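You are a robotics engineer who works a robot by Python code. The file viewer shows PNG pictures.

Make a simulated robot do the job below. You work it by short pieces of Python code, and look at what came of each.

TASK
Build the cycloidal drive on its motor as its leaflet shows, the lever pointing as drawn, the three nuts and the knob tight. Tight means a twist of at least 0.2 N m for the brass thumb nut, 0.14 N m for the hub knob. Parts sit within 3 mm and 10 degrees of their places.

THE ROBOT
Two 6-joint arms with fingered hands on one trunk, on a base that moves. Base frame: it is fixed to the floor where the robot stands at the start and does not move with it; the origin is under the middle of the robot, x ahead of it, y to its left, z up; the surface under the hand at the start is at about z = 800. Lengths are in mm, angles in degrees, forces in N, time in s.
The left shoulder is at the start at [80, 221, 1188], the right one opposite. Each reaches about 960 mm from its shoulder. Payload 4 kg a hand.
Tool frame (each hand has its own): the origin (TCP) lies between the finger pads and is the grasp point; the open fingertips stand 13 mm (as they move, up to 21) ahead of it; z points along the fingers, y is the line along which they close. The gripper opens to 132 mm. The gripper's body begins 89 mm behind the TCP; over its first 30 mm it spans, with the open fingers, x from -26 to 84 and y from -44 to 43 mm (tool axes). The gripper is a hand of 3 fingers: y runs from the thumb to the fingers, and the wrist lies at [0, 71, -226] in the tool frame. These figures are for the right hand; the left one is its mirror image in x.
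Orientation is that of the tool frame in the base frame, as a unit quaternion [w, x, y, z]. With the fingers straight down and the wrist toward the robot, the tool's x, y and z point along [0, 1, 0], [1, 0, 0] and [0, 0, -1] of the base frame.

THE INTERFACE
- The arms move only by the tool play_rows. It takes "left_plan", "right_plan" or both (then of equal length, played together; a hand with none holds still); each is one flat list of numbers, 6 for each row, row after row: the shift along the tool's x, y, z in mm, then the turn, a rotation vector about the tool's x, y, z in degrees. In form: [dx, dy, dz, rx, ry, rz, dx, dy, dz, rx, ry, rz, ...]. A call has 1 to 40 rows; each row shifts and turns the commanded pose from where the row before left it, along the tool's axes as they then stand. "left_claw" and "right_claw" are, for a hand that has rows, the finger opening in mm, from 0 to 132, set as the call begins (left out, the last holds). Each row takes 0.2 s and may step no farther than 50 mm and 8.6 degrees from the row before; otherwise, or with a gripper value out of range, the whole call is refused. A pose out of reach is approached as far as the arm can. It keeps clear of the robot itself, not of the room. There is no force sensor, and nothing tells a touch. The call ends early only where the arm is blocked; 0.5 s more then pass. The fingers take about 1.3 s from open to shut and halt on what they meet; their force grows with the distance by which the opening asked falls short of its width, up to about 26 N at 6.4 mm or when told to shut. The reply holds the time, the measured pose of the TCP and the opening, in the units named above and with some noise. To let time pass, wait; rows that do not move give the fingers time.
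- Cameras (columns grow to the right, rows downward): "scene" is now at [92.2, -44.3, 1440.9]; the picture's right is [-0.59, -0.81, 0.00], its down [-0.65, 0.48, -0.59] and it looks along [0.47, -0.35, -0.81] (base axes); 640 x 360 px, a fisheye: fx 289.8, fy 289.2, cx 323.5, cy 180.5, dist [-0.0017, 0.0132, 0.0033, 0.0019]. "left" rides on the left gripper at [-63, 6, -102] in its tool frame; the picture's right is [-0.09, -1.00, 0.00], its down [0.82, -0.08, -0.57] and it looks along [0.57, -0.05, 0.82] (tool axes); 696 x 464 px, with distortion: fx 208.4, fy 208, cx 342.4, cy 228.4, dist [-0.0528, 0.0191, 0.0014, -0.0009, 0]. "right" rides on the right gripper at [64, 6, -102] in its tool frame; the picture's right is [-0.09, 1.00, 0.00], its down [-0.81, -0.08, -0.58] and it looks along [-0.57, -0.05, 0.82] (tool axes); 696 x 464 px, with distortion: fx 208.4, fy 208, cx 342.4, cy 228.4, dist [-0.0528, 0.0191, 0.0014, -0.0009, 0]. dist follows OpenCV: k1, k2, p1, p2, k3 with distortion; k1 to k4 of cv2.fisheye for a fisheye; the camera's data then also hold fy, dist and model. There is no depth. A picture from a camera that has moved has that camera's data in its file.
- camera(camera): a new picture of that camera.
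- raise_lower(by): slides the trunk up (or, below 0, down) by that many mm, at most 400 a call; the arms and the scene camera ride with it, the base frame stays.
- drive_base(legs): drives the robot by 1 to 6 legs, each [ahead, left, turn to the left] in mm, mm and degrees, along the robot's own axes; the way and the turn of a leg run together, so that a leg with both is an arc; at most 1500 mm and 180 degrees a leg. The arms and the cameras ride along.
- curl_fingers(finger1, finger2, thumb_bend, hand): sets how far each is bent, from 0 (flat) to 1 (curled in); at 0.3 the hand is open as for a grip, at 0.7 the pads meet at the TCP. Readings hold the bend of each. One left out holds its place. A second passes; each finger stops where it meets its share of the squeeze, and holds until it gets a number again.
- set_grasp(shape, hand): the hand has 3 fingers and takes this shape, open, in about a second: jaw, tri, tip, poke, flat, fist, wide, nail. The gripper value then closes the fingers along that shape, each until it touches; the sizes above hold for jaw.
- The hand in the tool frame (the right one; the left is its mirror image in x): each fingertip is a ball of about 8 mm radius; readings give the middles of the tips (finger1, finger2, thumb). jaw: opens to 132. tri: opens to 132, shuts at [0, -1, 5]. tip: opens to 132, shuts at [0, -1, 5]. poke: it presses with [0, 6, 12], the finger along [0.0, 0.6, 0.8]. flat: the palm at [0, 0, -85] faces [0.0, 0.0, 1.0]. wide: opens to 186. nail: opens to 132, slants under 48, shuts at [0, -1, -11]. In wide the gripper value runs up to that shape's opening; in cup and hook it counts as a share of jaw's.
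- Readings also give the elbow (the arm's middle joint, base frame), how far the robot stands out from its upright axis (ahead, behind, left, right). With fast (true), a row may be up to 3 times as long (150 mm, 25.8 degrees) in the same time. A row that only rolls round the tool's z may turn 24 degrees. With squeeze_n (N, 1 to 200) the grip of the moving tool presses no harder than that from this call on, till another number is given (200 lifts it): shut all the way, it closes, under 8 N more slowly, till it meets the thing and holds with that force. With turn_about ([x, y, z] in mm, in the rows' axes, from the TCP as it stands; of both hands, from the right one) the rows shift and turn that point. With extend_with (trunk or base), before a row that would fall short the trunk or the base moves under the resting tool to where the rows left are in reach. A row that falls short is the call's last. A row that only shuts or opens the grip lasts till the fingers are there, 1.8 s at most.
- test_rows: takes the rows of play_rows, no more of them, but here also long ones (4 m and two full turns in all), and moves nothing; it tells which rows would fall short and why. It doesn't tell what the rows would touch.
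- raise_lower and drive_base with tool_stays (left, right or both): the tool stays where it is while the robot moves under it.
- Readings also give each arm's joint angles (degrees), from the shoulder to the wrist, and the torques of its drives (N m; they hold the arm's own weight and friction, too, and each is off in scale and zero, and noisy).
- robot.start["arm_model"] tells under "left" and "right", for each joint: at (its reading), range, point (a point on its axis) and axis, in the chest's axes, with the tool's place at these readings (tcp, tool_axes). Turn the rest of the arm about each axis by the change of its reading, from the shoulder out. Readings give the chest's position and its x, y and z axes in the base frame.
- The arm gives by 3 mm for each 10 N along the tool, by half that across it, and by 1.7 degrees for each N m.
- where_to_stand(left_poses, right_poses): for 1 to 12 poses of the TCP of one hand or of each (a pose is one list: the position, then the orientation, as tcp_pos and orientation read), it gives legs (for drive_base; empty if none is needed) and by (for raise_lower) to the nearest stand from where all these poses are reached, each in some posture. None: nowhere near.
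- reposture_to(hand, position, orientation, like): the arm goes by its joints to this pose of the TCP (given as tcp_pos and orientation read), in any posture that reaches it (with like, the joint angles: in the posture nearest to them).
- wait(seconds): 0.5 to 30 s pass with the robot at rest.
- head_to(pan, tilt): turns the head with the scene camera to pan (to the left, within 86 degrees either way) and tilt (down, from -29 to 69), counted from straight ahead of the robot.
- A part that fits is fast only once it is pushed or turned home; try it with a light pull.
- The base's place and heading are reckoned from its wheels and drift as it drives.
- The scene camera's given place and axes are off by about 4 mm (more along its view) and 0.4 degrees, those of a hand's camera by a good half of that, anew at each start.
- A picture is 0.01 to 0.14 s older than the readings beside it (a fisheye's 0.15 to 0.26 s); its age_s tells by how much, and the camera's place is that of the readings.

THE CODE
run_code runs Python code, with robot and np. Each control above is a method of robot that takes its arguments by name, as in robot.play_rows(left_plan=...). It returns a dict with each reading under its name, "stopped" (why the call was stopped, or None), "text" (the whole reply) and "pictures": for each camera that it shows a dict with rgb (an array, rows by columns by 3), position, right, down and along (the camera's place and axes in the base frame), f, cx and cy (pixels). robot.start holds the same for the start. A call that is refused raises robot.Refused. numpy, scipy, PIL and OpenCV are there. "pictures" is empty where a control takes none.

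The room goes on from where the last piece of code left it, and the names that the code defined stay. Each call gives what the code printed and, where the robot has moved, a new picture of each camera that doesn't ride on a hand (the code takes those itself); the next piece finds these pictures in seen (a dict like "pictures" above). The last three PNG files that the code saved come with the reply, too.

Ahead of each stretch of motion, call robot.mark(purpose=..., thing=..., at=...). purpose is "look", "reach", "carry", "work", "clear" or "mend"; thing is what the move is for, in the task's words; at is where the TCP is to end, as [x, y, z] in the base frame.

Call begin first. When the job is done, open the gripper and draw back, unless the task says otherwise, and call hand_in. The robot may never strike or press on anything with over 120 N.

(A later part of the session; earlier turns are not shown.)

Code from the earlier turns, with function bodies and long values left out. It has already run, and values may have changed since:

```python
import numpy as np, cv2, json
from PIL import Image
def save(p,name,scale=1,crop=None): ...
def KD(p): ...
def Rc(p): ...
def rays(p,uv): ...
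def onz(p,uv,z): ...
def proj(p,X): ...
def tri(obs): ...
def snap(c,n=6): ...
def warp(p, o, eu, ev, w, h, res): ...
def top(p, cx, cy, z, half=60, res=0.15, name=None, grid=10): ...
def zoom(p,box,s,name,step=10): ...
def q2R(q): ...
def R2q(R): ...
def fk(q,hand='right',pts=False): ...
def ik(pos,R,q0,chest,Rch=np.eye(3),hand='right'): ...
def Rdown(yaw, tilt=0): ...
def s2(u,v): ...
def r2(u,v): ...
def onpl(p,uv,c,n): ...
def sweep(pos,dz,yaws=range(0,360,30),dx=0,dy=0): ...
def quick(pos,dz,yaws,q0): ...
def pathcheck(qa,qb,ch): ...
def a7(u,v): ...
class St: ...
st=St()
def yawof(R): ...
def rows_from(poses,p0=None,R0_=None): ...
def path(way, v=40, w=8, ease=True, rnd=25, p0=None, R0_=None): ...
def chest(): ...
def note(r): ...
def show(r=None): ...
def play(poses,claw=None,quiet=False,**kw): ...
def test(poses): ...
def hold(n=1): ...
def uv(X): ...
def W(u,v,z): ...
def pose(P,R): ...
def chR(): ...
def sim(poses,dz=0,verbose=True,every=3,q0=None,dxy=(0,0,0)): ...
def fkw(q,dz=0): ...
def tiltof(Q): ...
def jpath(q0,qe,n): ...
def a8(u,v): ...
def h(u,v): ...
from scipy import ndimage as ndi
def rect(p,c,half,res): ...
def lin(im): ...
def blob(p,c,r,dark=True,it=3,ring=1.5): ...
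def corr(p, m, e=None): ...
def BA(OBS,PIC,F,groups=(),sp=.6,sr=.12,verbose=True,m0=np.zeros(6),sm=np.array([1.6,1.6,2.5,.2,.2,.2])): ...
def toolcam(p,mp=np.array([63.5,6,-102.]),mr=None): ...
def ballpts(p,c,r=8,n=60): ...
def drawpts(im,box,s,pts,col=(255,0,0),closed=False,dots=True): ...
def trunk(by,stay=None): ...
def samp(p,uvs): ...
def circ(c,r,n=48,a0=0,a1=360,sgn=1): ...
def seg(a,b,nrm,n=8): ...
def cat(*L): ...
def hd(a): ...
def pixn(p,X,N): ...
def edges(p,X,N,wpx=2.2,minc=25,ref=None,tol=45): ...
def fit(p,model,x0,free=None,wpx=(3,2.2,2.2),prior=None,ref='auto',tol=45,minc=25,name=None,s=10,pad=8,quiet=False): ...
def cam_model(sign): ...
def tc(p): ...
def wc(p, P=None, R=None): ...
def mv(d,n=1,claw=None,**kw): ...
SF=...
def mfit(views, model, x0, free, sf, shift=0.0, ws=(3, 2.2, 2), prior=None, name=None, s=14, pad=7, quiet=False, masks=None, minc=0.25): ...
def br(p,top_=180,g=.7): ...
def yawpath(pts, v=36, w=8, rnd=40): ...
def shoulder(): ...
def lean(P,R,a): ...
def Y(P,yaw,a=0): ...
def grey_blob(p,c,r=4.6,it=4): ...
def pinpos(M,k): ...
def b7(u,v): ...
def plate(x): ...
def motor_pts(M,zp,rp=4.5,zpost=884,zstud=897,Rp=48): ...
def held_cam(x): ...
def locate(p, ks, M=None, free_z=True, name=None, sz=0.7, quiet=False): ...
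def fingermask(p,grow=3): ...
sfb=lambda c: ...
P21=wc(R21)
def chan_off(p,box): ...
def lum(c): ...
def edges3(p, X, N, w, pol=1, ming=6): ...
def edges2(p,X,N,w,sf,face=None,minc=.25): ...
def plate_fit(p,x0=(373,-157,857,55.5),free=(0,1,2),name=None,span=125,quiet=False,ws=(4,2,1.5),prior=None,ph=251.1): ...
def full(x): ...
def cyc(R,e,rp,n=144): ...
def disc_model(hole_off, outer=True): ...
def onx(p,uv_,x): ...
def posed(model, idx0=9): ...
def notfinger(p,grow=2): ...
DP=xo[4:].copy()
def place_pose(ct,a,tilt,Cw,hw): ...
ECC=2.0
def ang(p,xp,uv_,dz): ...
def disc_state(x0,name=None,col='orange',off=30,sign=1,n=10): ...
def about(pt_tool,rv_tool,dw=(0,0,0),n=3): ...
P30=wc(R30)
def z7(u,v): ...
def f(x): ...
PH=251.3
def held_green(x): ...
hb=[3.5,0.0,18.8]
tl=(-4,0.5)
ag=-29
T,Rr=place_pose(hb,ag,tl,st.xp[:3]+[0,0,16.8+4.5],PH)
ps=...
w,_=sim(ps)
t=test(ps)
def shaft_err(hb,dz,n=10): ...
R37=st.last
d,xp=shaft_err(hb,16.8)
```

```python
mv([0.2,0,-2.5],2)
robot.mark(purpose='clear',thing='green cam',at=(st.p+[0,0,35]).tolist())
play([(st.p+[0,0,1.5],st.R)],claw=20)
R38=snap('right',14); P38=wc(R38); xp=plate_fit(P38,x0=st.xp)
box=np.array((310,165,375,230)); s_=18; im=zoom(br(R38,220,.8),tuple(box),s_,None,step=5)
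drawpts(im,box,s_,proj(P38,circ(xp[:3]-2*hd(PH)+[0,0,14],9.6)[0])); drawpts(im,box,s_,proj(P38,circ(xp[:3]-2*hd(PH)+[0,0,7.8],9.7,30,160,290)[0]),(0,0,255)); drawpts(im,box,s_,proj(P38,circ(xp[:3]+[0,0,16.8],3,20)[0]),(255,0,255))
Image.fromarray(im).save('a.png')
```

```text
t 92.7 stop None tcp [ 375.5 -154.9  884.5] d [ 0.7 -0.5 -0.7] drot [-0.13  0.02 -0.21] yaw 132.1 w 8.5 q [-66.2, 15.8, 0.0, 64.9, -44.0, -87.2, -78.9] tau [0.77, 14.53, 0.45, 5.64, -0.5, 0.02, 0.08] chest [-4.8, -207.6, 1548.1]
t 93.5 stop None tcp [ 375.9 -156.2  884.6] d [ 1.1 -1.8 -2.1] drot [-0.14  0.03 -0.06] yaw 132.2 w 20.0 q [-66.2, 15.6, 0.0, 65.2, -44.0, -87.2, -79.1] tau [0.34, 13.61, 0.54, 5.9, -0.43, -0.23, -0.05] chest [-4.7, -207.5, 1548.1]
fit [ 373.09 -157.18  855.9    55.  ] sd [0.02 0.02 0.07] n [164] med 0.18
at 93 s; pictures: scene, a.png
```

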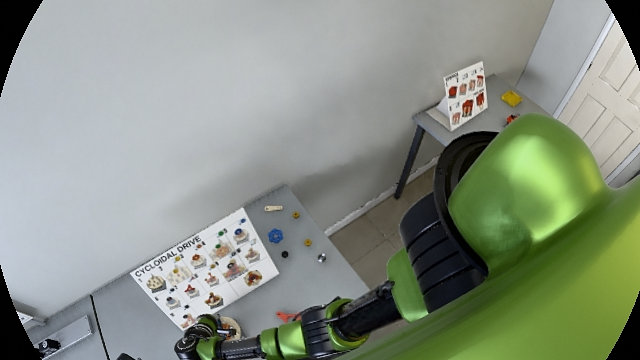

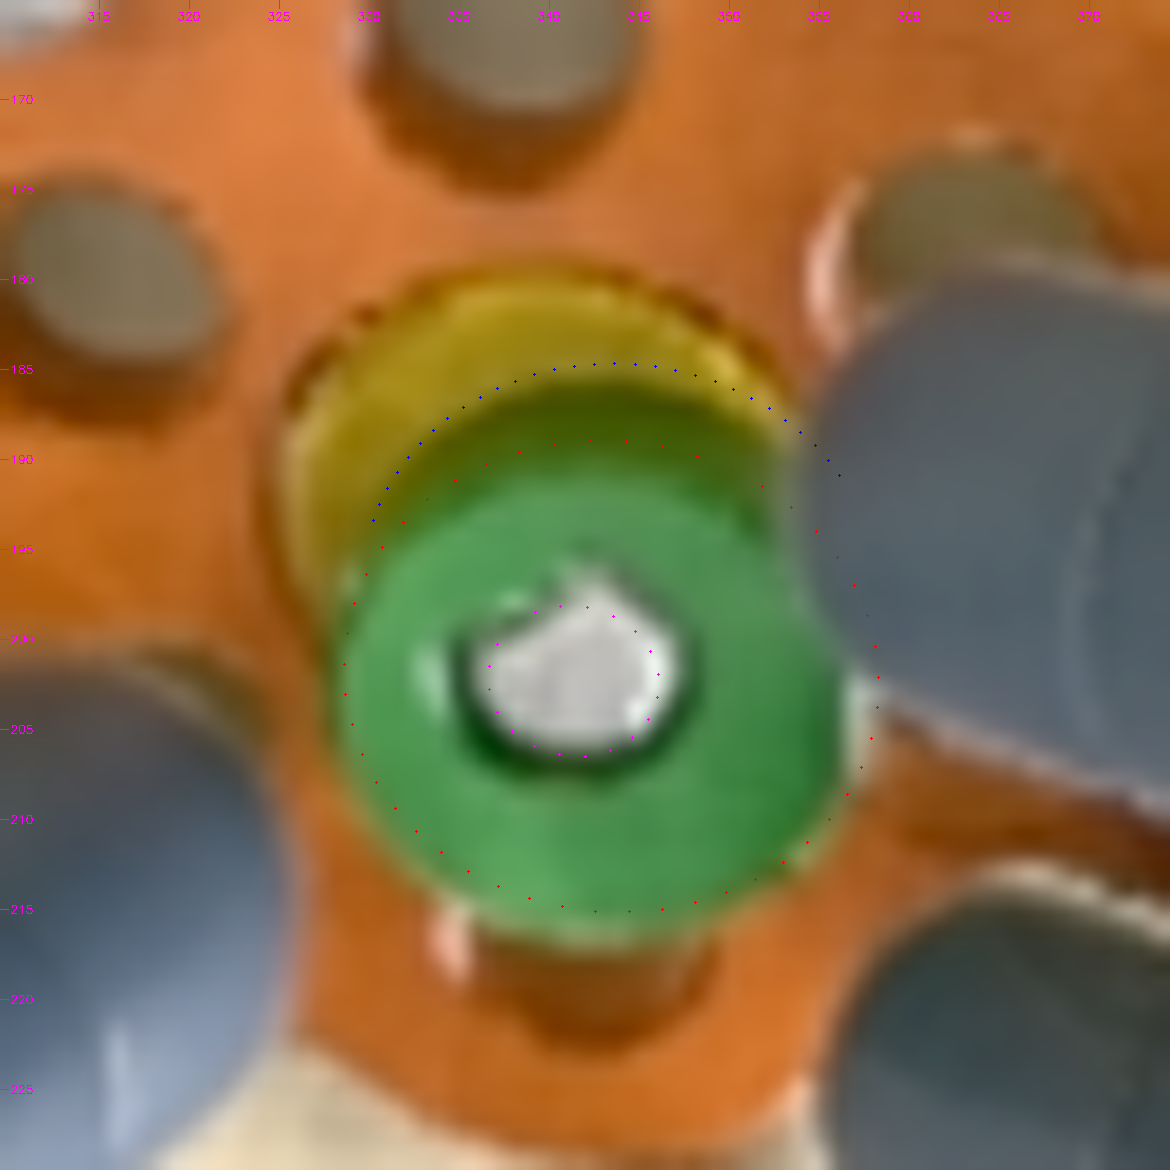

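```python
def zfit(P,xp,off,r,a0,a1,z0,pol=0,n=40,name=None,minc=5):
    x=mfit([P],lambda x:circ(np.r_[xp[:2]+off[:2],xp[2]+x[0]],x[1],n,a0,a1),[z0,r],[0,1],pol,ws=(2,1.5,1.2),name=name,s=20,minc=minc,prior={1:(r,.3)}); return x
zfit(P38,xp,2*hd(PH),9.5,190,330,8,pol=1,name='a.png')
xg_=mfit([P38],lambda x:cat(circ(x[:3],x[3],30,200,330),circ(x[:3],x[3],30,350,90)),np.r_[xp[:3]-2*hd(PH)+[0,0,16],9.55],[0,1,3],SF['green'],ws=(2,1.5),name='b.png',s=20); print(xg_[:3]-xp[:3]+2*hd(PH))
xpp=plate_fit(P30,x0=st.xp); zfit(P30,xpp,2*hd(PH),9.5,0,360,8,pol=1,name='c.png')
xpp=plate_fit(P21,x0=st.xp); x=mfit([P21],lambda x:circ(np.r_[xpp[:2]+2*hd(PH)[:2],xpp[2]+x[0]],x[1],40,250,440),[8,9.6],[0,1],SF['yellow'],ws=(2,1.5))
```

```text
fit [ 9.28 10.01] sd [0.14 0.05] n [39] med 0.24
fit [ 373.82 -155.52  871.9     9.58] sd [0.04 0.05 0.04] n [54] med 0.07
[ 0.09 -0.23 16.  ]
fit [ 374.13 -157.56  855.48   55.  ] sd [0.03 0.03 0.12] n [140] med 0.24
fit [9.09 9.34] sd [0.11 0.04] n [40] med 0.19
fit [ 373.27 -156.88  854.55   55.  ] sd [0.03 0.03 0.16] n [113] med 0.27
fit [ 6.96 10.14] sd [0.27 0.08] n [22] med 0.09
at 93 s; pictures: a.png, b.png, c.png
```

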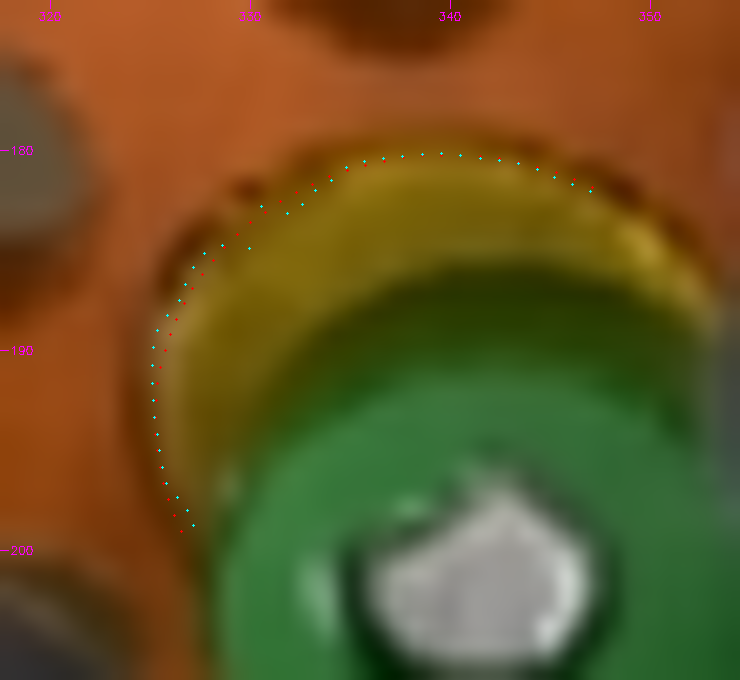

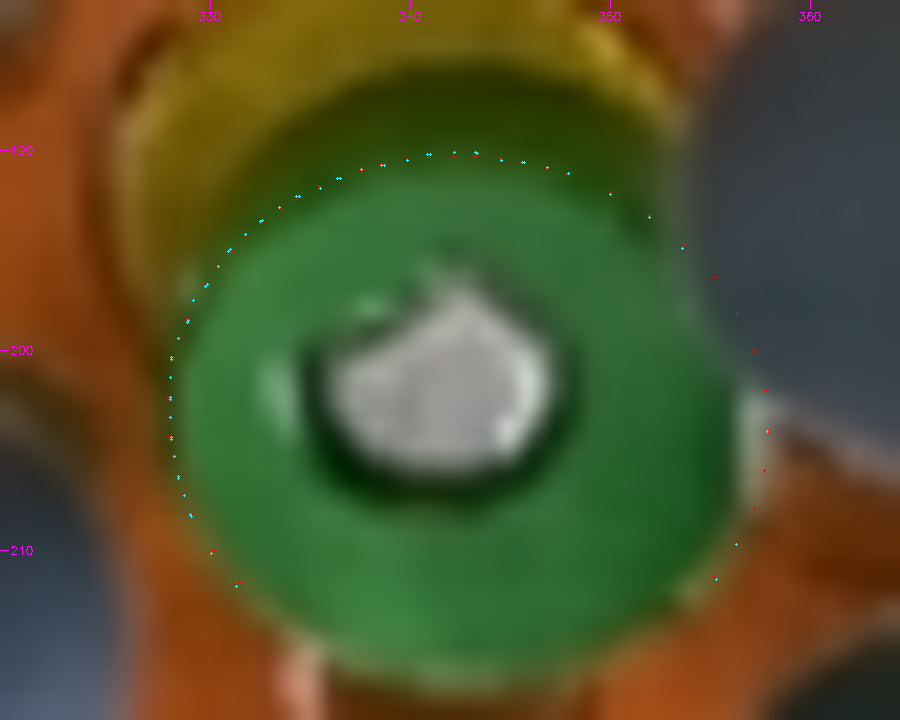

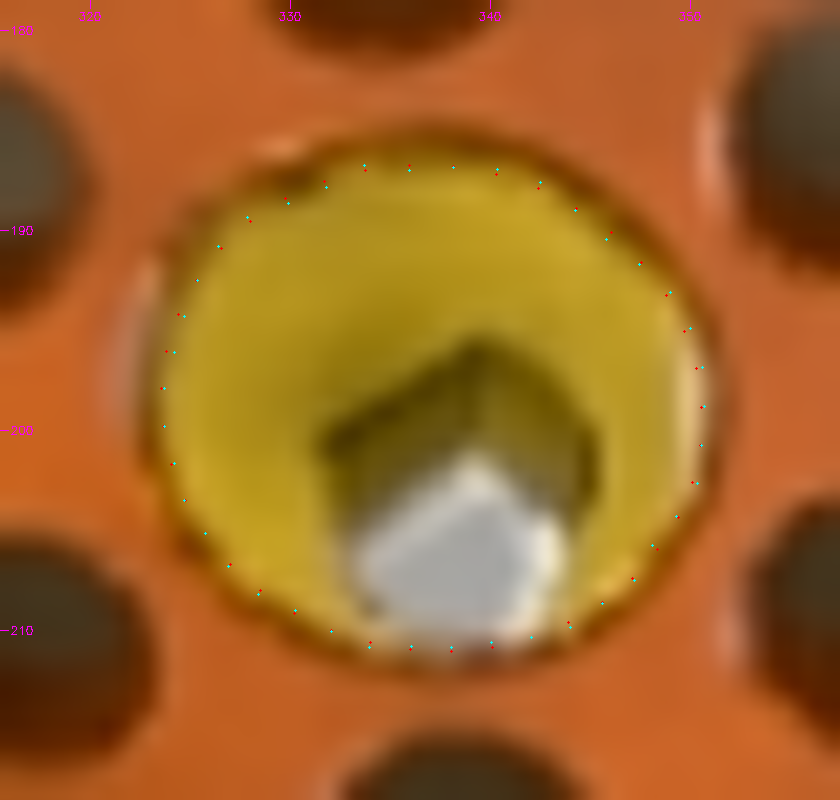

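```python
st.xp=np.array([373.5,-157.5,855.7,55])
BC=np.array([489.3,-552.5,0])
robot.mark(purpose='reach',thing='blue disc',at=[489.3,-552.5,814])
ps=path([Y(st.p+[0,0,34],132,2),Y(W(415,-200,925),135),Y(W(480,-410,895),140),Y(W(600,-392,860),141.3),Y(BC+[0,0,840],141.3)],v=40,w=8,rnd=30)
w,_=sim(ps); t=test(ps+[Y(BC+[0,0,812],141.3)]); print(t[:200])
if w<1 and 'every row' in t:
    play(ps[:3],quiet=True); play(ps[3:],claw=66)
    R39=snap('right',12); P39=wc(R39)
    xb=mfit([P39],disc_model(0),np.r_[489.3,-552.5,806.3,-8.7,DP],[0,1,3],SF['blue'],ws=(4,2.5,2))
    xb=mfit([P39],disc_model(0),xb,[0,1,3],0,name='a.png',ws=(1.5,1.2))
    save(R39,'b.png',2)
```

```text
0 [404. -31. 907.] 132 [-65.  14.  72. -42. -89. -82.] err 0.0 jump 6
3 [ 411. -136.  923.] 134 [-56.  -1.  93. -40. -88. -95.] err 0.0 jump 6
6 [ 431. -252.  918.] 136 [ -41.  -12.  103.  -37.  -76. -109.] err 0.0 jump 6
9 [ 466. -365.  901.] 139 [ -17.  -16.  104.  -29.  -59. -131.] err 0.0 jump 8
12 [ 548. -400.  875.] 141 [  -8.   -4.   89.  -24.  -51. -142.] err 0.0 jump 8
15 [ 636. -374.  840.] 141 [  -9.   12.   63.  -28.  -43. -135.] err 0.0 jump 6
every row is in reach
right fingertips at the last pose, as now bent (base frame): [[468.0, -552.0, 806.0], [483.0, -533.0, 806.0], [503.0, -564.0, 807.0]]
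t 97.9 stop None tcp [ 488.5 -554.2  840.4] d [-0.8 -1.7  0.4] drot [-0.15  0.31  0.14] yaw 141.4 w 65.6 q [-9.2, 12.0, 0.0, 63.4, -28.2, -43.1, -135.0] tau [0.51, 12.1, 0.27, 6.21, -0.34, 0.35, 0.02] chest [-4.7, -207.7, 1547.5]
fit [ 490.03 -551.54  806.3    -8.28    5.46    1.88   18.      4.89   10.03] sd [0.02 0.02 0.09] n [258] med 0.15
fit [ 490.22 -551.48  806.3    -8.51    5.46    1.88   18.      4.89   10.03] sd [0.03 0.03 0.12] n [223] med 0.27
at 98 s; pictures: scene, a.png, b.png
```

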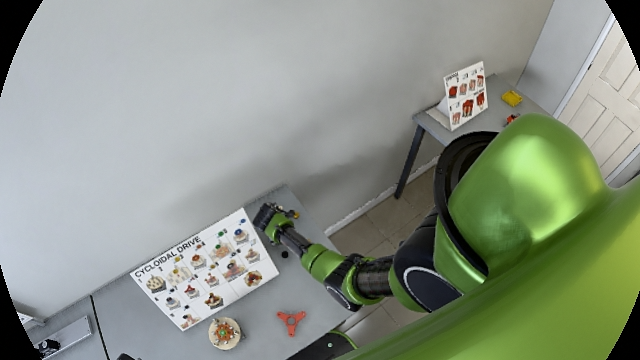

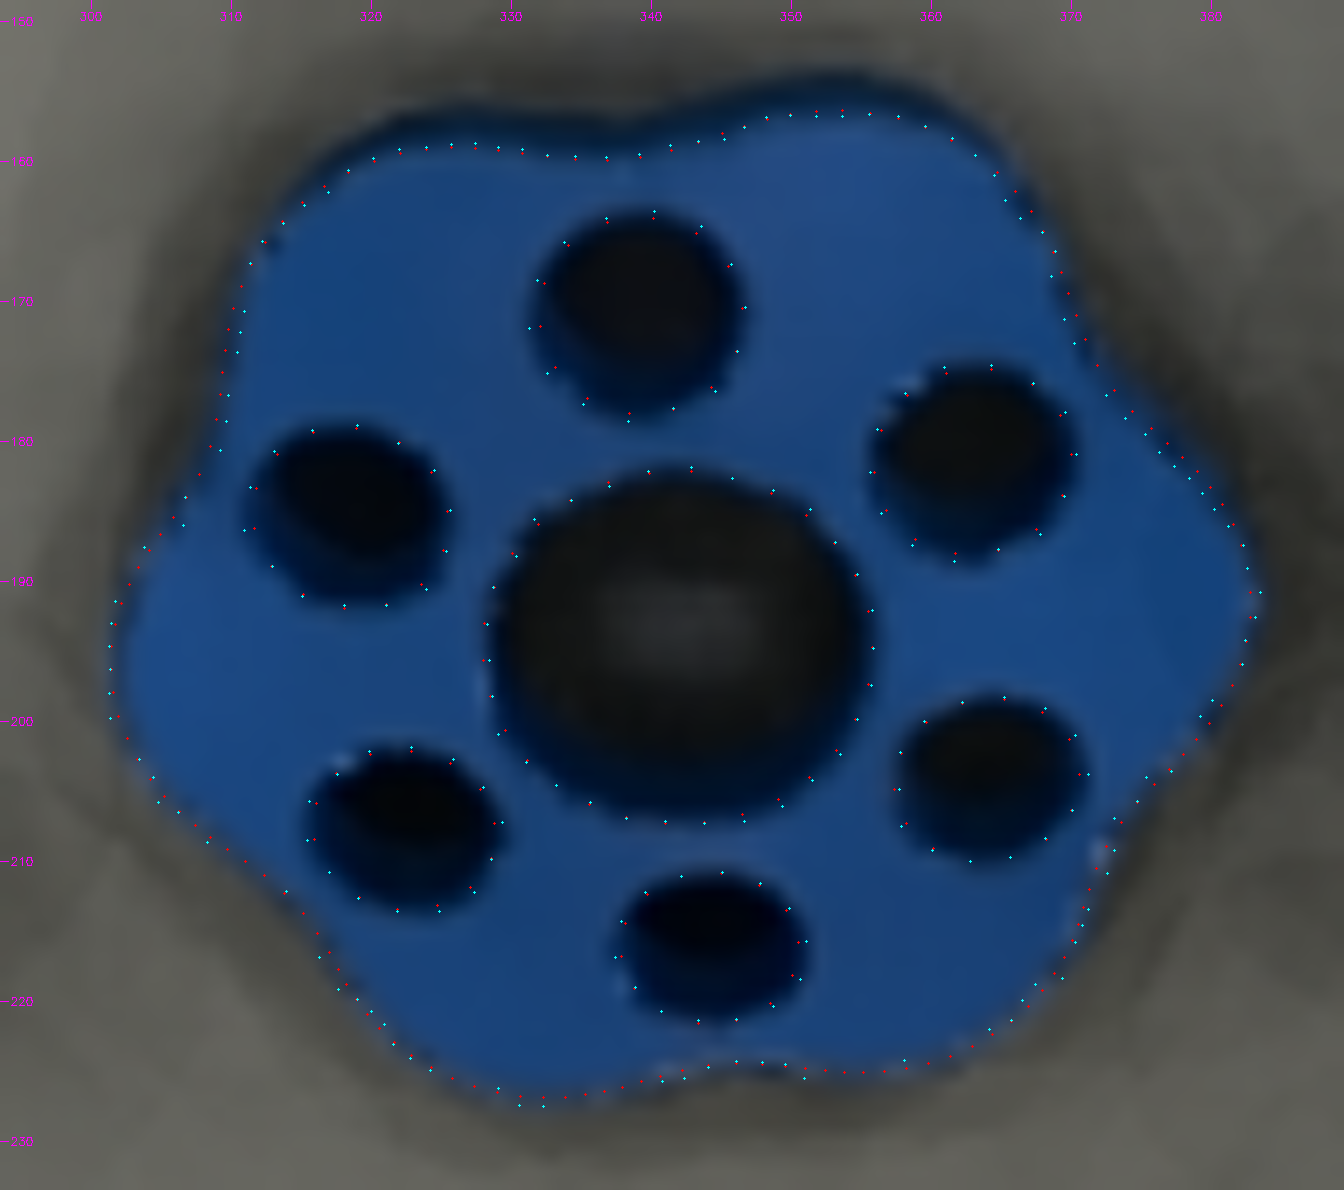

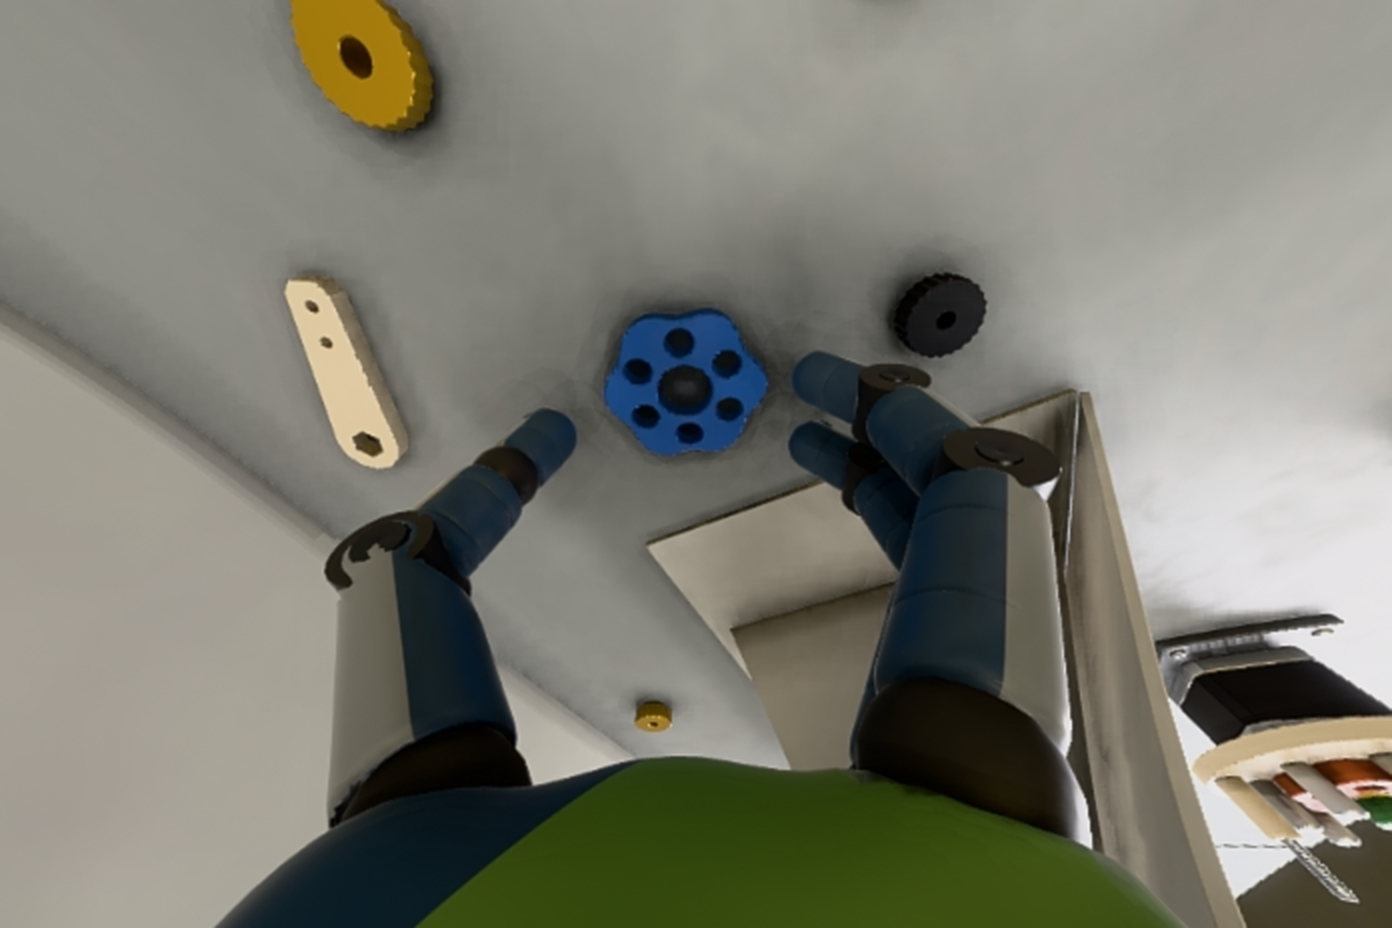

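```python
Rg=Rdown(141.6); Pg=np.array([490.1,-551.5,0])-2.6*Rg[:,1]-(-0.3)*Rg[:,0]
play(path([([Pg[0],Pg[1],821],Rg),([Pg[0],Pg[1],813.8],Rg)],v=8))
R40=snap('right',8); x=mfit([tc(R40)],disc_model(0),np.r_[0,2.6,8,0,DP],[0,1,2,3],SF['blue'],ws=(4,2.5,2))
if abs(x[0]-.3)>.8: mv(st.R@[x[0]-.3,0,0],1,quiet=True)
play(hold(1),claw=0,squeeze_n=10); print(st.r['right_fingertips'])
R41=snap('right',6)
robot.mark(purpose='carry',thing='blue disc',at=[374,-155.6,890])
play(path([(st.p+[0,0,26],st.R)],v=8))
R42=snap('right',12); print(st.r['right_fingertips'])
Image.fromarray(np.hstack([zoom(br(p,160),(280,150,410,260),6,None) for p in (R41,R42)])).save('a.png')
```

```text
t 99.1 stop None tcp [ 491.9 -553.9  814.4] d [-0.1 -0.5  0.6] drot [-0.1   0.21 -0.16] yaw 141.4 w 65.6 q [-9.1, 14.8, 0.0, 54.9, -31.5, -38.0, -130.7] tau [0.83, 12.11, 0.46, 4.49, -0.14, 0.19, 0.06] chest [-4.5, -207.7, 1547.5]
fit [ 0.17  3.11  7.87 -0.17  5.46  1.88 18.    4.89 10.03] sd [0.04 0.02 0.06 0.07] n [258] med 0.14
t 99.9 stop None tcp [ 491.8 -553.9  814.6] d [-0.2 -0.5  0.8] drot [-0.1   0.21 -0.16] yaw 141.4 w 53.0 q [-9.1, 14.7, 0.0, 54.9, -31.6, -37.9, -130.6] tau [0.69, 11.06, 0.42, 4.64, -0.2, 0.11, 0.05] chest [-4.9, -207.5, 1547.5]
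[[11.8, 33.7, 4.7], [-13.1, 33.6, 5.4], [0.2, -36.2, 3.9]]
t 101.8 stop None tcp [ 491.4 -554.9  838.2] d [-0.6 -1.5 -1.6] drot [-0.1   0.21 -0.16] yaw 141.4 w 45.5 q [-9.2, 12.5, 0.0, 62.5, -28.4, -42.7, -134.8] tau [0.69, 13.32, 0.46, 5.85, -0.26, 0.26, -0.01] chest [-4.5, -207.8, 1547.5]
[[12.1, 31.5, 5.2], [-12.3, 31.4, 4.5], [0.3, -30.6, 4.5]]
at 102 s; pictures: scene, a.png
```

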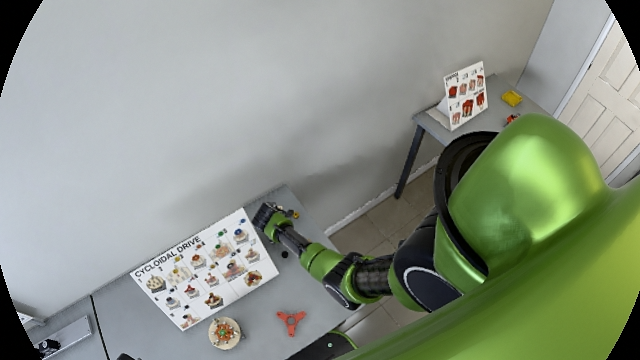

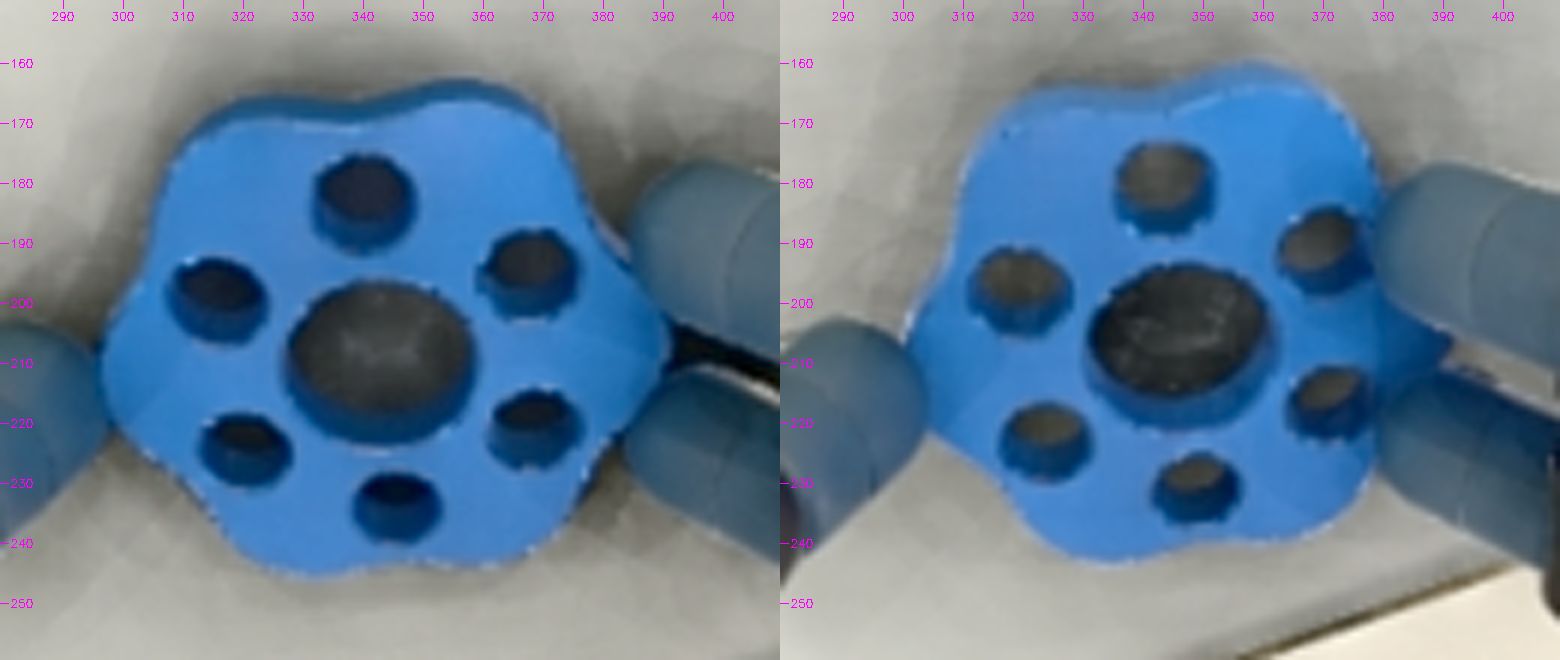

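```python
def blue_mask(p):
    c=p['rgb'].astype(float); s=c[...,2]/(c[...,0]+5)
    m=(s>1.15)&(s<1.9)&(c[...,1]>c[...,0]*1.05); m=ndi.binary_opening(m,iterations=3); m=ndi.binary_dilation(m,iterations=3)
    return lambda u: ~m[np.clip(np.round(u[:,1]).astype(int),0,463),np.clip(np.round(u[:,0]).astype(int),0,695)]
def boxmask(*boxes):
    return lambda u: ~np.any([(u[:,0]>b[0])&(u[:,1]>b[1])&(u[:,0]<b[2])&(u[:,1]<b[3]) for b in boxes],0)
BM=boxmask((375,176,420,240),(280,200,308,240))
x42=mfit([tc(R42)],posed(disc_model(0)),np.r_[1,4.5,11,0,DP,5,0],[0,1,2,3,9,10],SF['blue'],name='a.png',ws=(4,2.5,2),masks=[BM])
Cw=st.xp[:3]-ECC*hd(PH)
T,Rr=place_pose(x42[:3],x42[3],x42[9:11],Cw+[0,0,18.1+7+7],281.3)
print(yawof(Rr),T)
ps=path([Y(W(590,-400,865),143),Y(W(470,-405,900),152),Y(W(415,-200,925),178),(T+[0,0,28]+W(0,-40,0),Rr),(T+[0,0,26],Rr),(T,Rr)],v=32,w=7,rnd=14)
w,_=sim(ps); t=test(ps); print(t[:200])
```

```text
fit [ 1.1   3.1  10.59 -0.58  5.46  1.88 18.    4.89 10.03  4.62 -0.45] sd [0.09 0.03 0.17 0.11 0.22 0.21] n [195] med 0.23
190.7008109495196 [ 377.79 -153.71  898.09]
0 [ 626. -381.  846.] 142 [  -8.   10.   67.  -26.  -44. -138.] err 0.0 jump 5
3 [ 543. -402.  879.] 147 [  -6.   -6.   91.  -18.  -49. -151.] err 0.0 jump 7
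6 [ 465. -387.  902.] 154 [  -9.  -18.  106.  -14.  -50. -158.] err 0.0 jump 3
9 [ 441. -297.  913.] 166 [ -27.  -18.  108.  -18.  -53. -151.] err 0.0 jump 6
12 [ 417. -207.  924.] 177 [ -43.  -14.  107.  -21.  -57. -147.] err 0.0 jump 5
15 [ 410. -113.  926.] 186 [ -52.   -4.   97.  -19.  -62. -148.] err 0.0 jump 4
18 [407. -29. 914.] 191 [ -59.    7.   83.  -20.  -60. -145.] err 0.0 jump 6
19 [407. -29. 898.] 191 [ -59.    8.   80.  -20.  -58. -144.] err 0.0 jump 3
every row is in reach
right fingertips at the last pose, as now bent (base frame): [[349.0, -172.0, 894.0], [344.0, -148.0, 894.0], [407.0, -148.0, 890.0]]
at 102 s; pictures: scene, a.png
```

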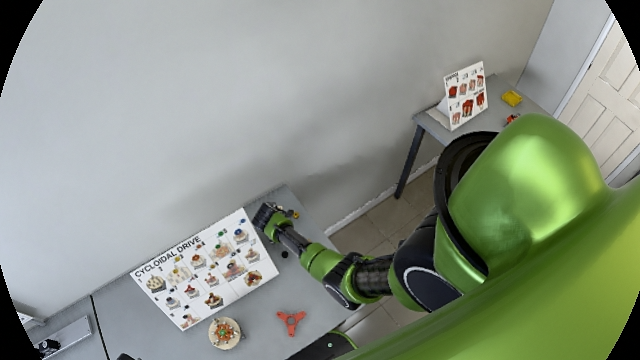

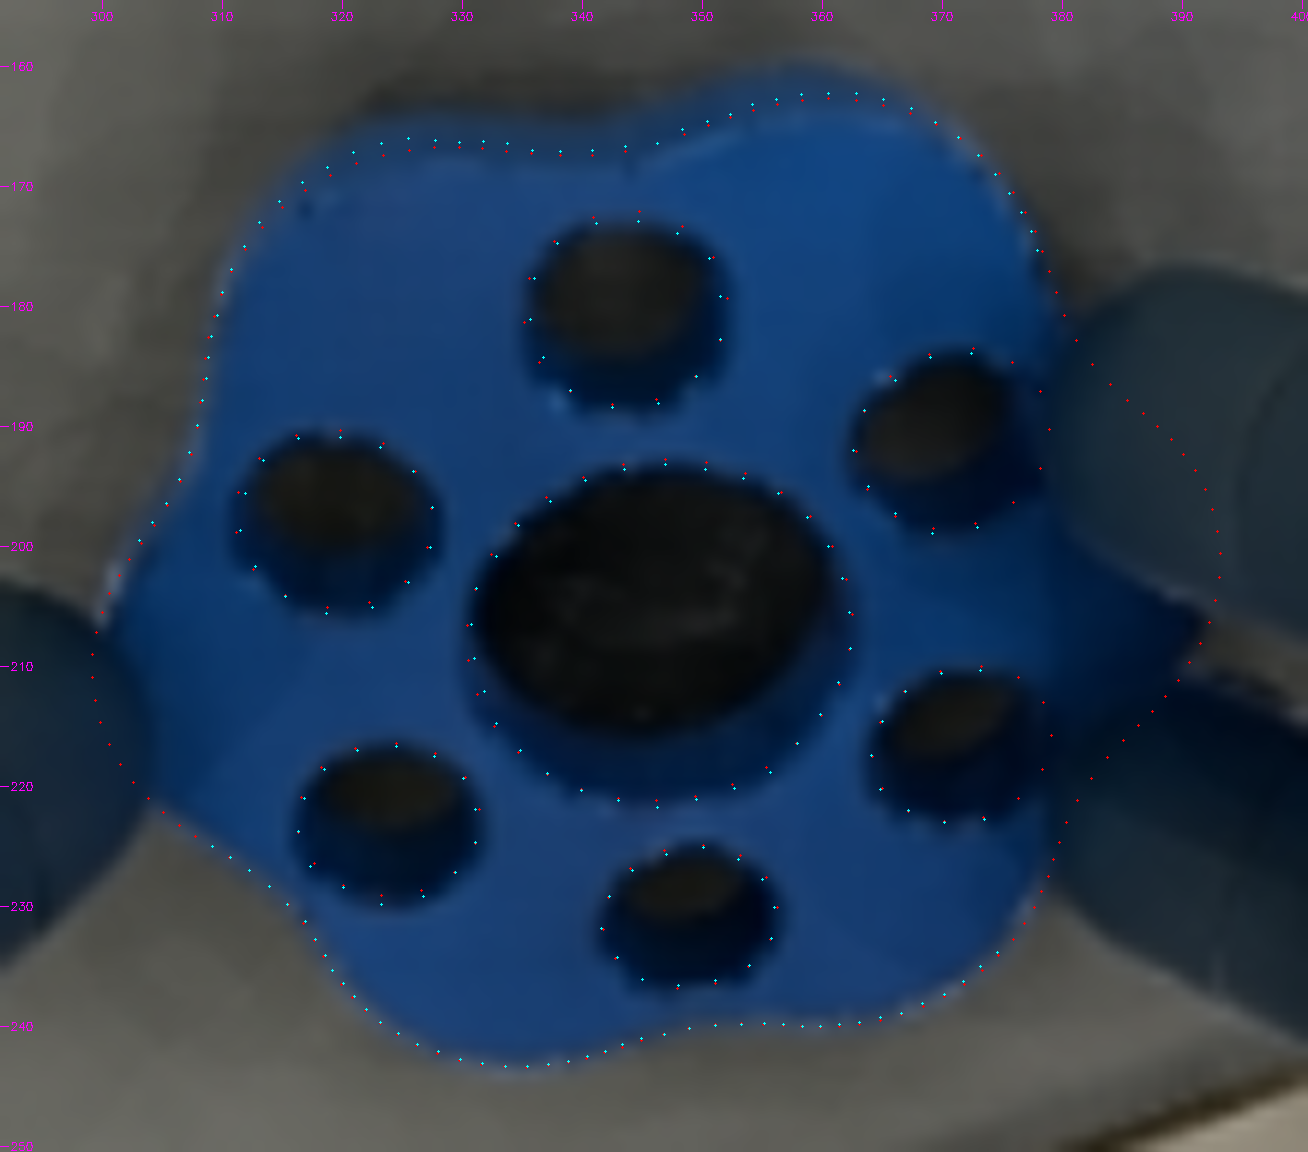

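```python
play(ps)
def disc_model2(off,sel):
    m=disc_model(off)
    def f(x):
        X,N=m(x); k=np.ones(len(X),bool); k[:144]=N0[:144,0]<sel; return X[k],N[k]
    N0=m(np.r_[0,0,0,0 if off==0 else 90,DP])[1]
    return f
BLM=posed(disc_model2(0,0.15))
def blue_state(x0,name=None,fname=None):
    p=snap('right',12); P=wc(p); xp=plate_fit(P,x0=st.xp,quiet=True)
    x=mfit([tc(p)],BLM,x0,[0,1,2,3,9,10],SF['blue'],ws=(2.5,2),masks=[BM],quiet=True,name=fname)
    d=st.p+st.R@x[:3]-(xp[:3]-ECC*hd(PH)); print('plate',xp[:3].round(2),'in hand',x[[0,1,2,3,9,10]].round(2),'offset',d.round(2))
    if name: zoom(p,(250,100,440,270),7,name)
    st.last=p; return x,xp,d
x,xp,d=blue_state(x42,'a.png','b.png'); print(mfit([tc(R42)],BLM,x42,[0,1,2,3,9,10],SF['blue'],ws=(2.5,2),masks=[BM]))
```

```text
t 106.3 stop None tcp [ 376.8 -153.7  895.9] d [-1.   0.  -2.2] drot [-0.35  0.19 -0.07] yaw 190.6 w 0.1 q [-59.0, 7.8, 0.0, 79.4, -20.7, -57.9, -143.4] tau [0.93, 12.34, 0.46, 6.29, -0.34, 0.32, 0.02] chest [-5.2, -206.0, 1548.2]
plate [ 375.18 -157.17  855.64] in hand [ 1.47  3.21 12.8  -1.69 -4.17 -8.55] offset [-1.89 -0.76 29.97]
fit [ 0.28  3.06 11.53 -0.44  5.46  1.88 18.    4.89 10.03  4.92 -0.09] sd [0.13 0.03 0.25 0.11 0.21 0.23] n [148] med 0.1
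[ 0.28  3.06 11.53 -0.44  5.46  1.88 18.    4.89 10.03  4.92 -0.09]
at 106 s; pictures: scene, b.png, a.png
```

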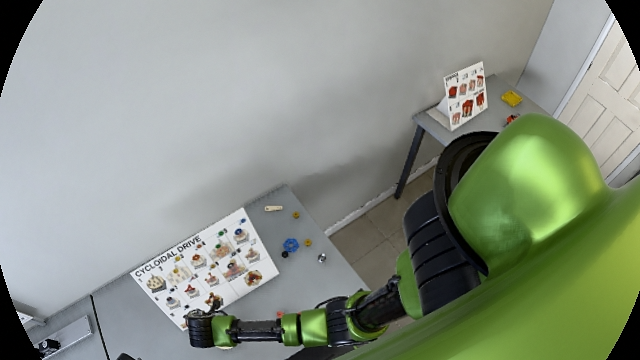

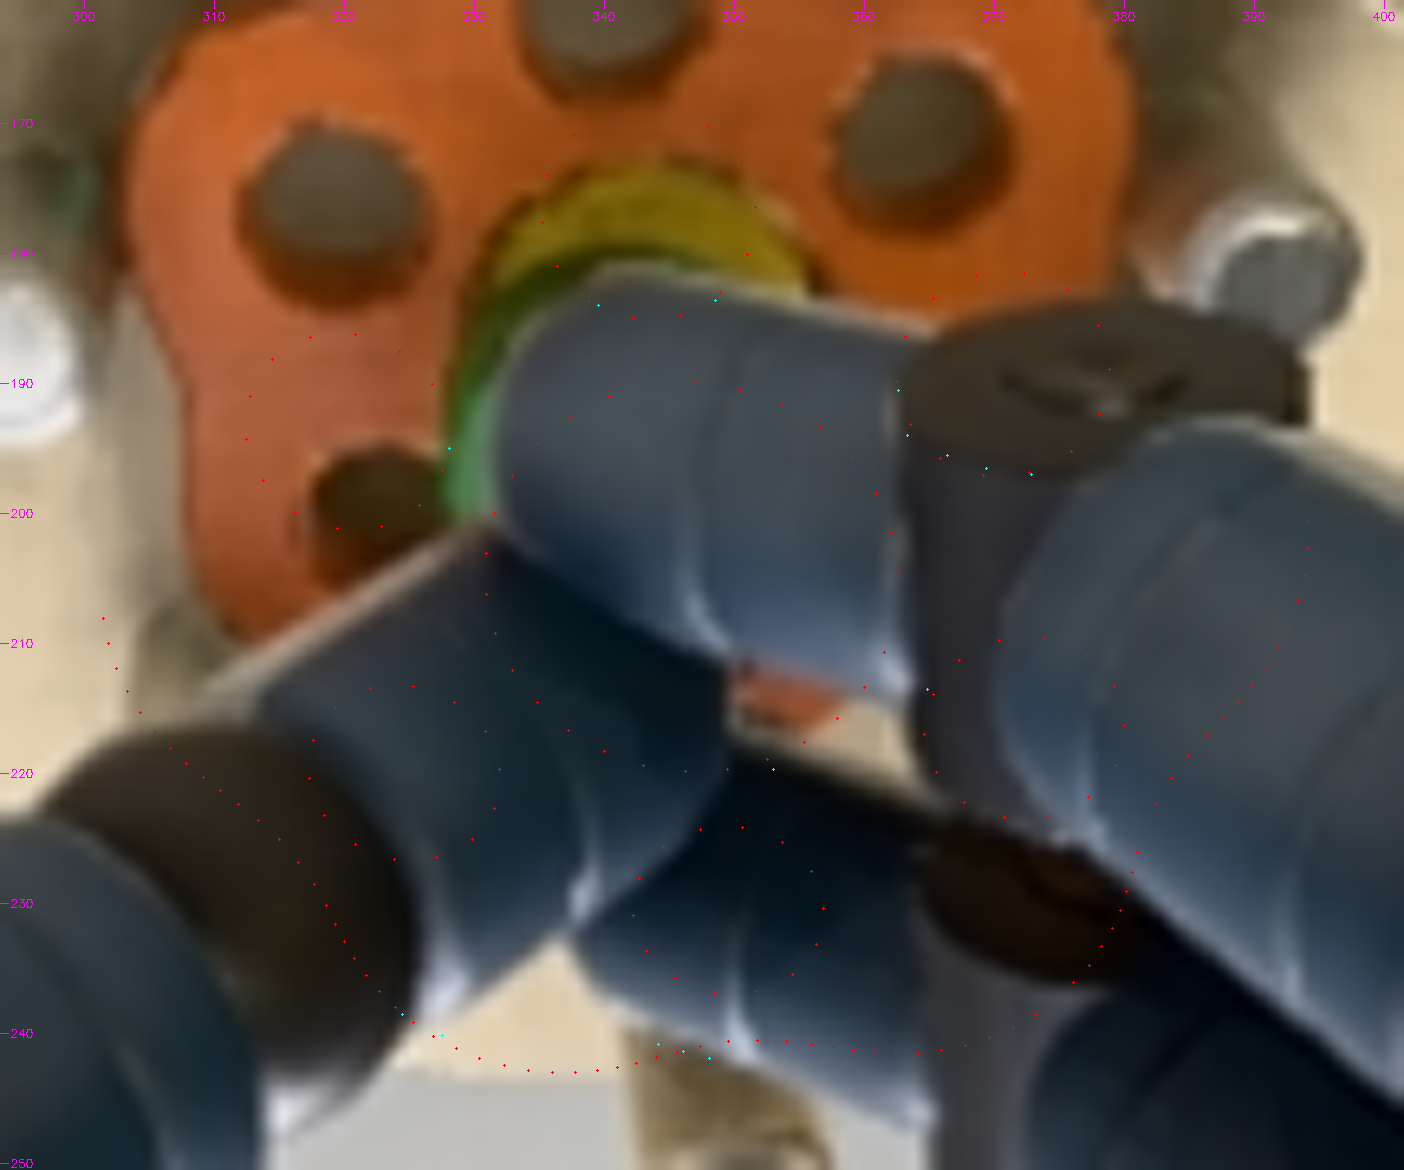

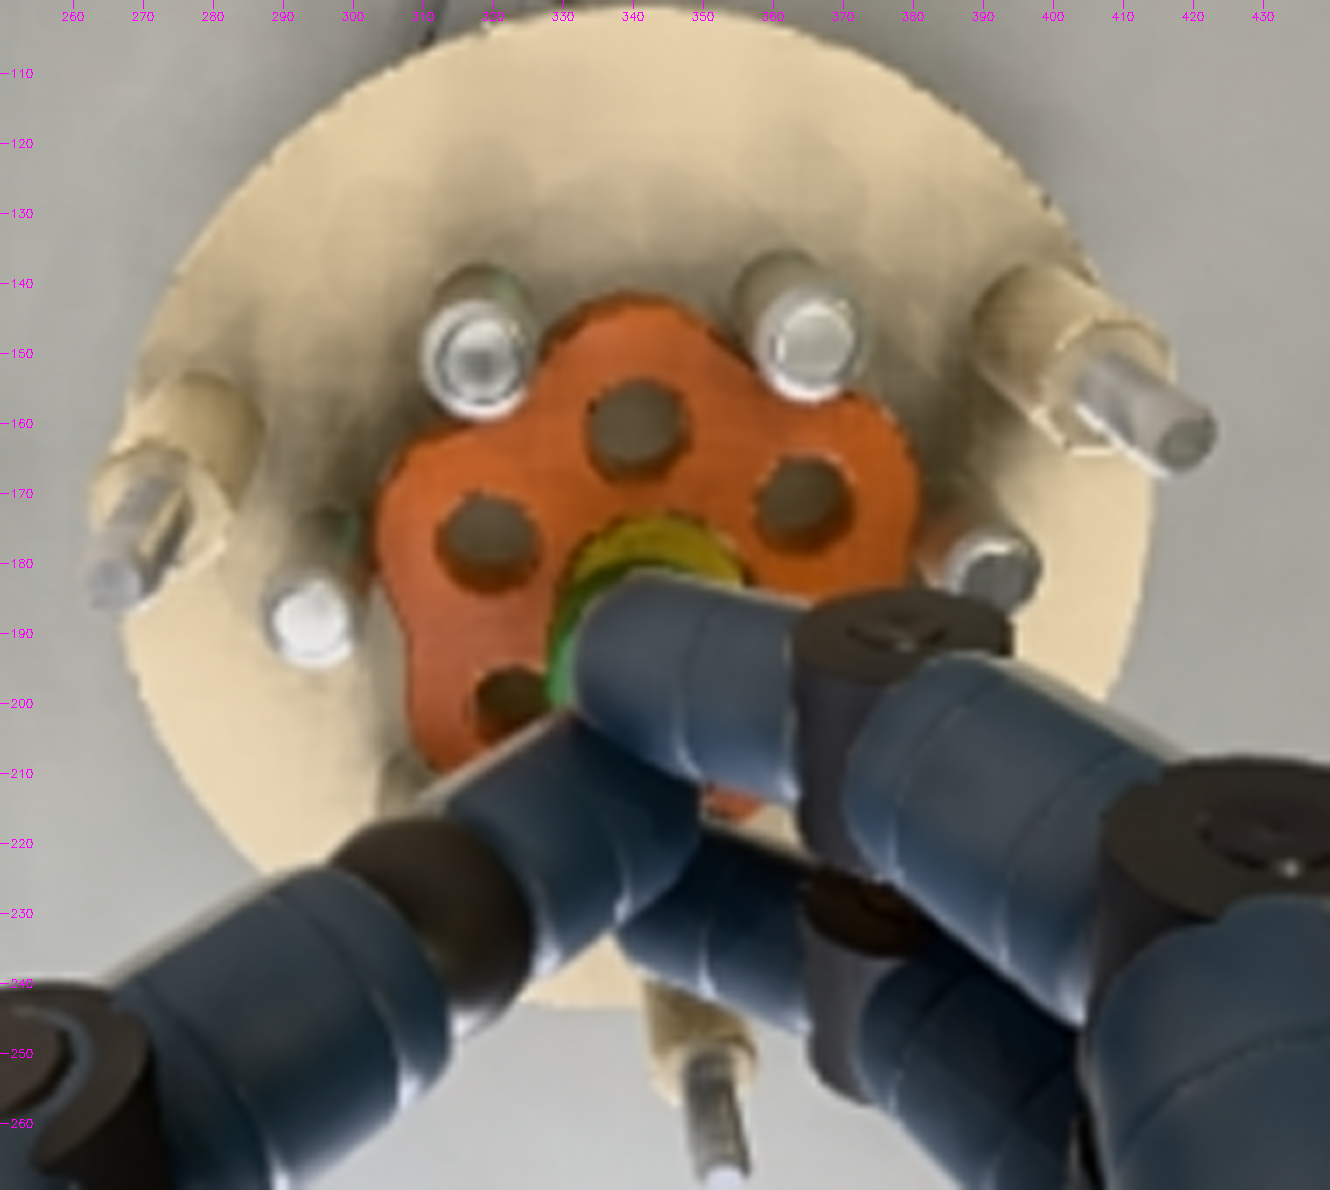

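```python
import inspect
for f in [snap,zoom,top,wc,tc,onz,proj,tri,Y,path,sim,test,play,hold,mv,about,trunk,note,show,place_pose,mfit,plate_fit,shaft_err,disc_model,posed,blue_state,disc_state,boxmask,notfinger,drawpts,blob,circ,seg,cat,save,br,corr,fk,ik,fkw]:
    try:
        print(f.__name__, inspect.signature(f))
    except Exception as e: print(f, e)
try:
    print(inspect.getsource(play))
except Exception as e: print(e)
S=robot.camera(camera='scene')['pictures']['scene']
print(S.keys())
zoom(S,(230,190,380,300),7,'s_drop.png')
```

```text
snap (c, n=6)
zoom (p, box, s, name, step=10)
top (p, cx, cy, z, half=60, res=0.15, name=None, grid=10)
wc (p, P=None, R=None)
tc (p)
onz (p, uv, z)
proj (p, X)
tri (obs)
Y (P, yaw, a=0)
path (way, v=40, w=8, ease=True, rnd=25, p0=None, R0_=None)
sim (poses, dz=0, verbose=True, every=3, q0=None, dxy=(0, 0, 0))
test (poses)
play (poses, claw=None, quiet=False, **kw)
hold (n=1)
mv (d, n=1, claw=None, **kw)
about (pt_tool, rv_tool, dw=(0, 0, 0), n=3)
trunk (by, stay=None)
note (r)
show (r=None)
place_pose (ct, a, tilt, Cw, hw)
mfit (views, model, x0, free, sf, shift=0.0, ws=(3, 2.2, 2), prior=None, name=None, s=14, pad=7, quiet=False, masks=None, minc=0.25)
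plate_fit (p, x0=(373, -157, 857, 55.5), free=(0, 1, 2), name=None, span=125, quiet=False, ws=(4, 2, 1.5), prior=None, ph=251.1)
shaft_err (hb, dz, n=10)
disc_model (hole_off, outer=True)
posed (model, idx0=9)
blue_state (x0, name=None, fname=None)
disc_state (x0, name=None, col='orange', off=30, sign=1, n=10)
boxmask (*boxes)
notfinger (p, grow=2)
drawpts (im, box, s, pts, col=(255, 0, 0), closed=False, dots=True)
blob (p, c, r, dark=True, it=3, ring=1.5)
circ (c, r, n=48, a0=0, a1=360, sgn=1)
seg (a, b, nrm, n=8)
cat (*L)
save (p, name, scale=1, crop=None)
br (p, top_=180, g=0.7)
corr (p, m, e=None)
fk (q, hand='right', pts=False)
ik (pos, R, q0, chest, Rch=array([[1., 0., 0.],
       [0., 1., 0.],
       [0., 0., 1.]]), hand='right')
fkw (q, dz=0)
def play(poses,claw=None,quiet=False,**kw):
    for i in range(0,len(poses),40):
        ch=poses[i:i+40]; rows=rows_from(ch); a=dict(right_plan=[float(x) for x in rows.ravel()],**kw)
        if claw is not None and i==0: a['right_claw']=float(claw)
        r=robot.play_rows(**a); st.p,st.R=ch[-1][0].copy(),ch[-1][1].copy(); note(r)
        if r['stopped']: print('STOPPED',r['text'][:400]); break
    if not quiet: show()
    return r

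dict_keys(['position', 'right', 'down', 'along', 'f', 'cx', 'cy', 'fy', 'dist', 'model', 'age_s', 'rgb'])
at 106 s; pictures: s_drop.png
```

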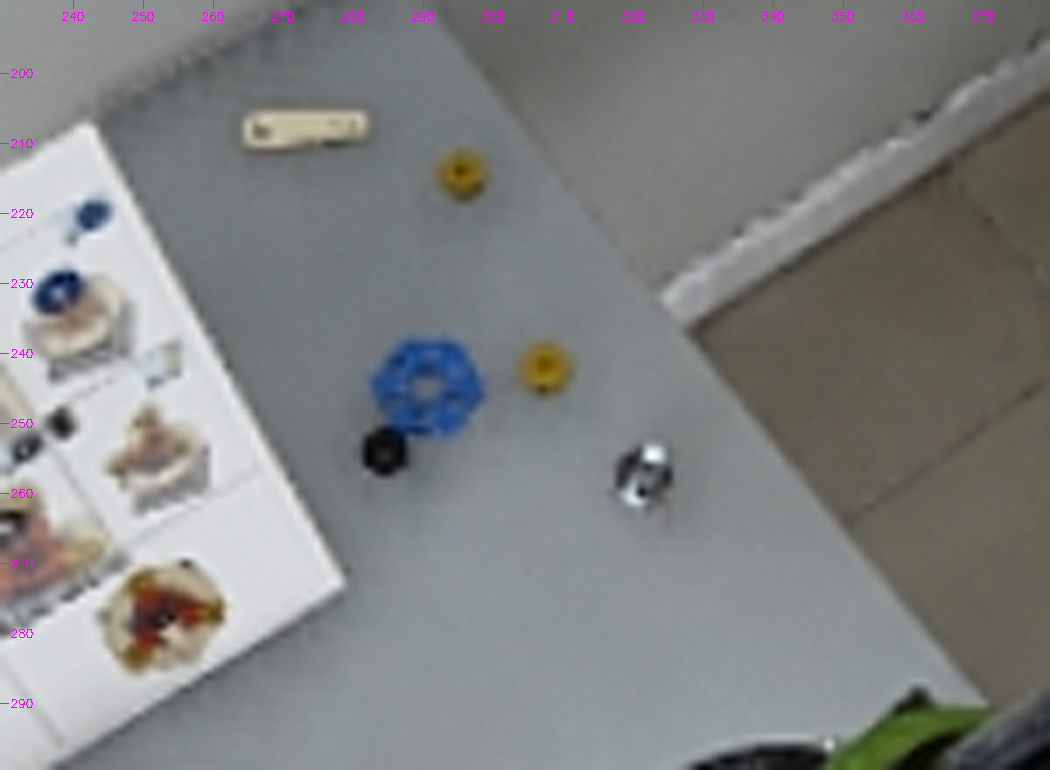

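```python
print(DP, SF)
S=snap('scene',10)
top(S,420,-560,807,half=100,res=0.25,name='s_top.png',grid=20)
save(S,'s_full.png',2)
```

```text
[ 5.46  1.88 18.    4.89 10.03] {'yellow': <function <lambda> at 0x7f4f9b9d0860>, 'green': <function <lambda> at 0x7f4f9b9d05e0>, 'blue': <function <lambda> at 0x7f4f9b9d07c0>, 'orange': <function <lambda> at 0x7f4f9b9d02c0>, 'red': <function <lambda> at 0x7f4f9b9d0a40>, 'white': <function <lambda> at 0x7f4f9b9d04a0>}
at 106 s; pictures: s_top.png, s_full.png
```

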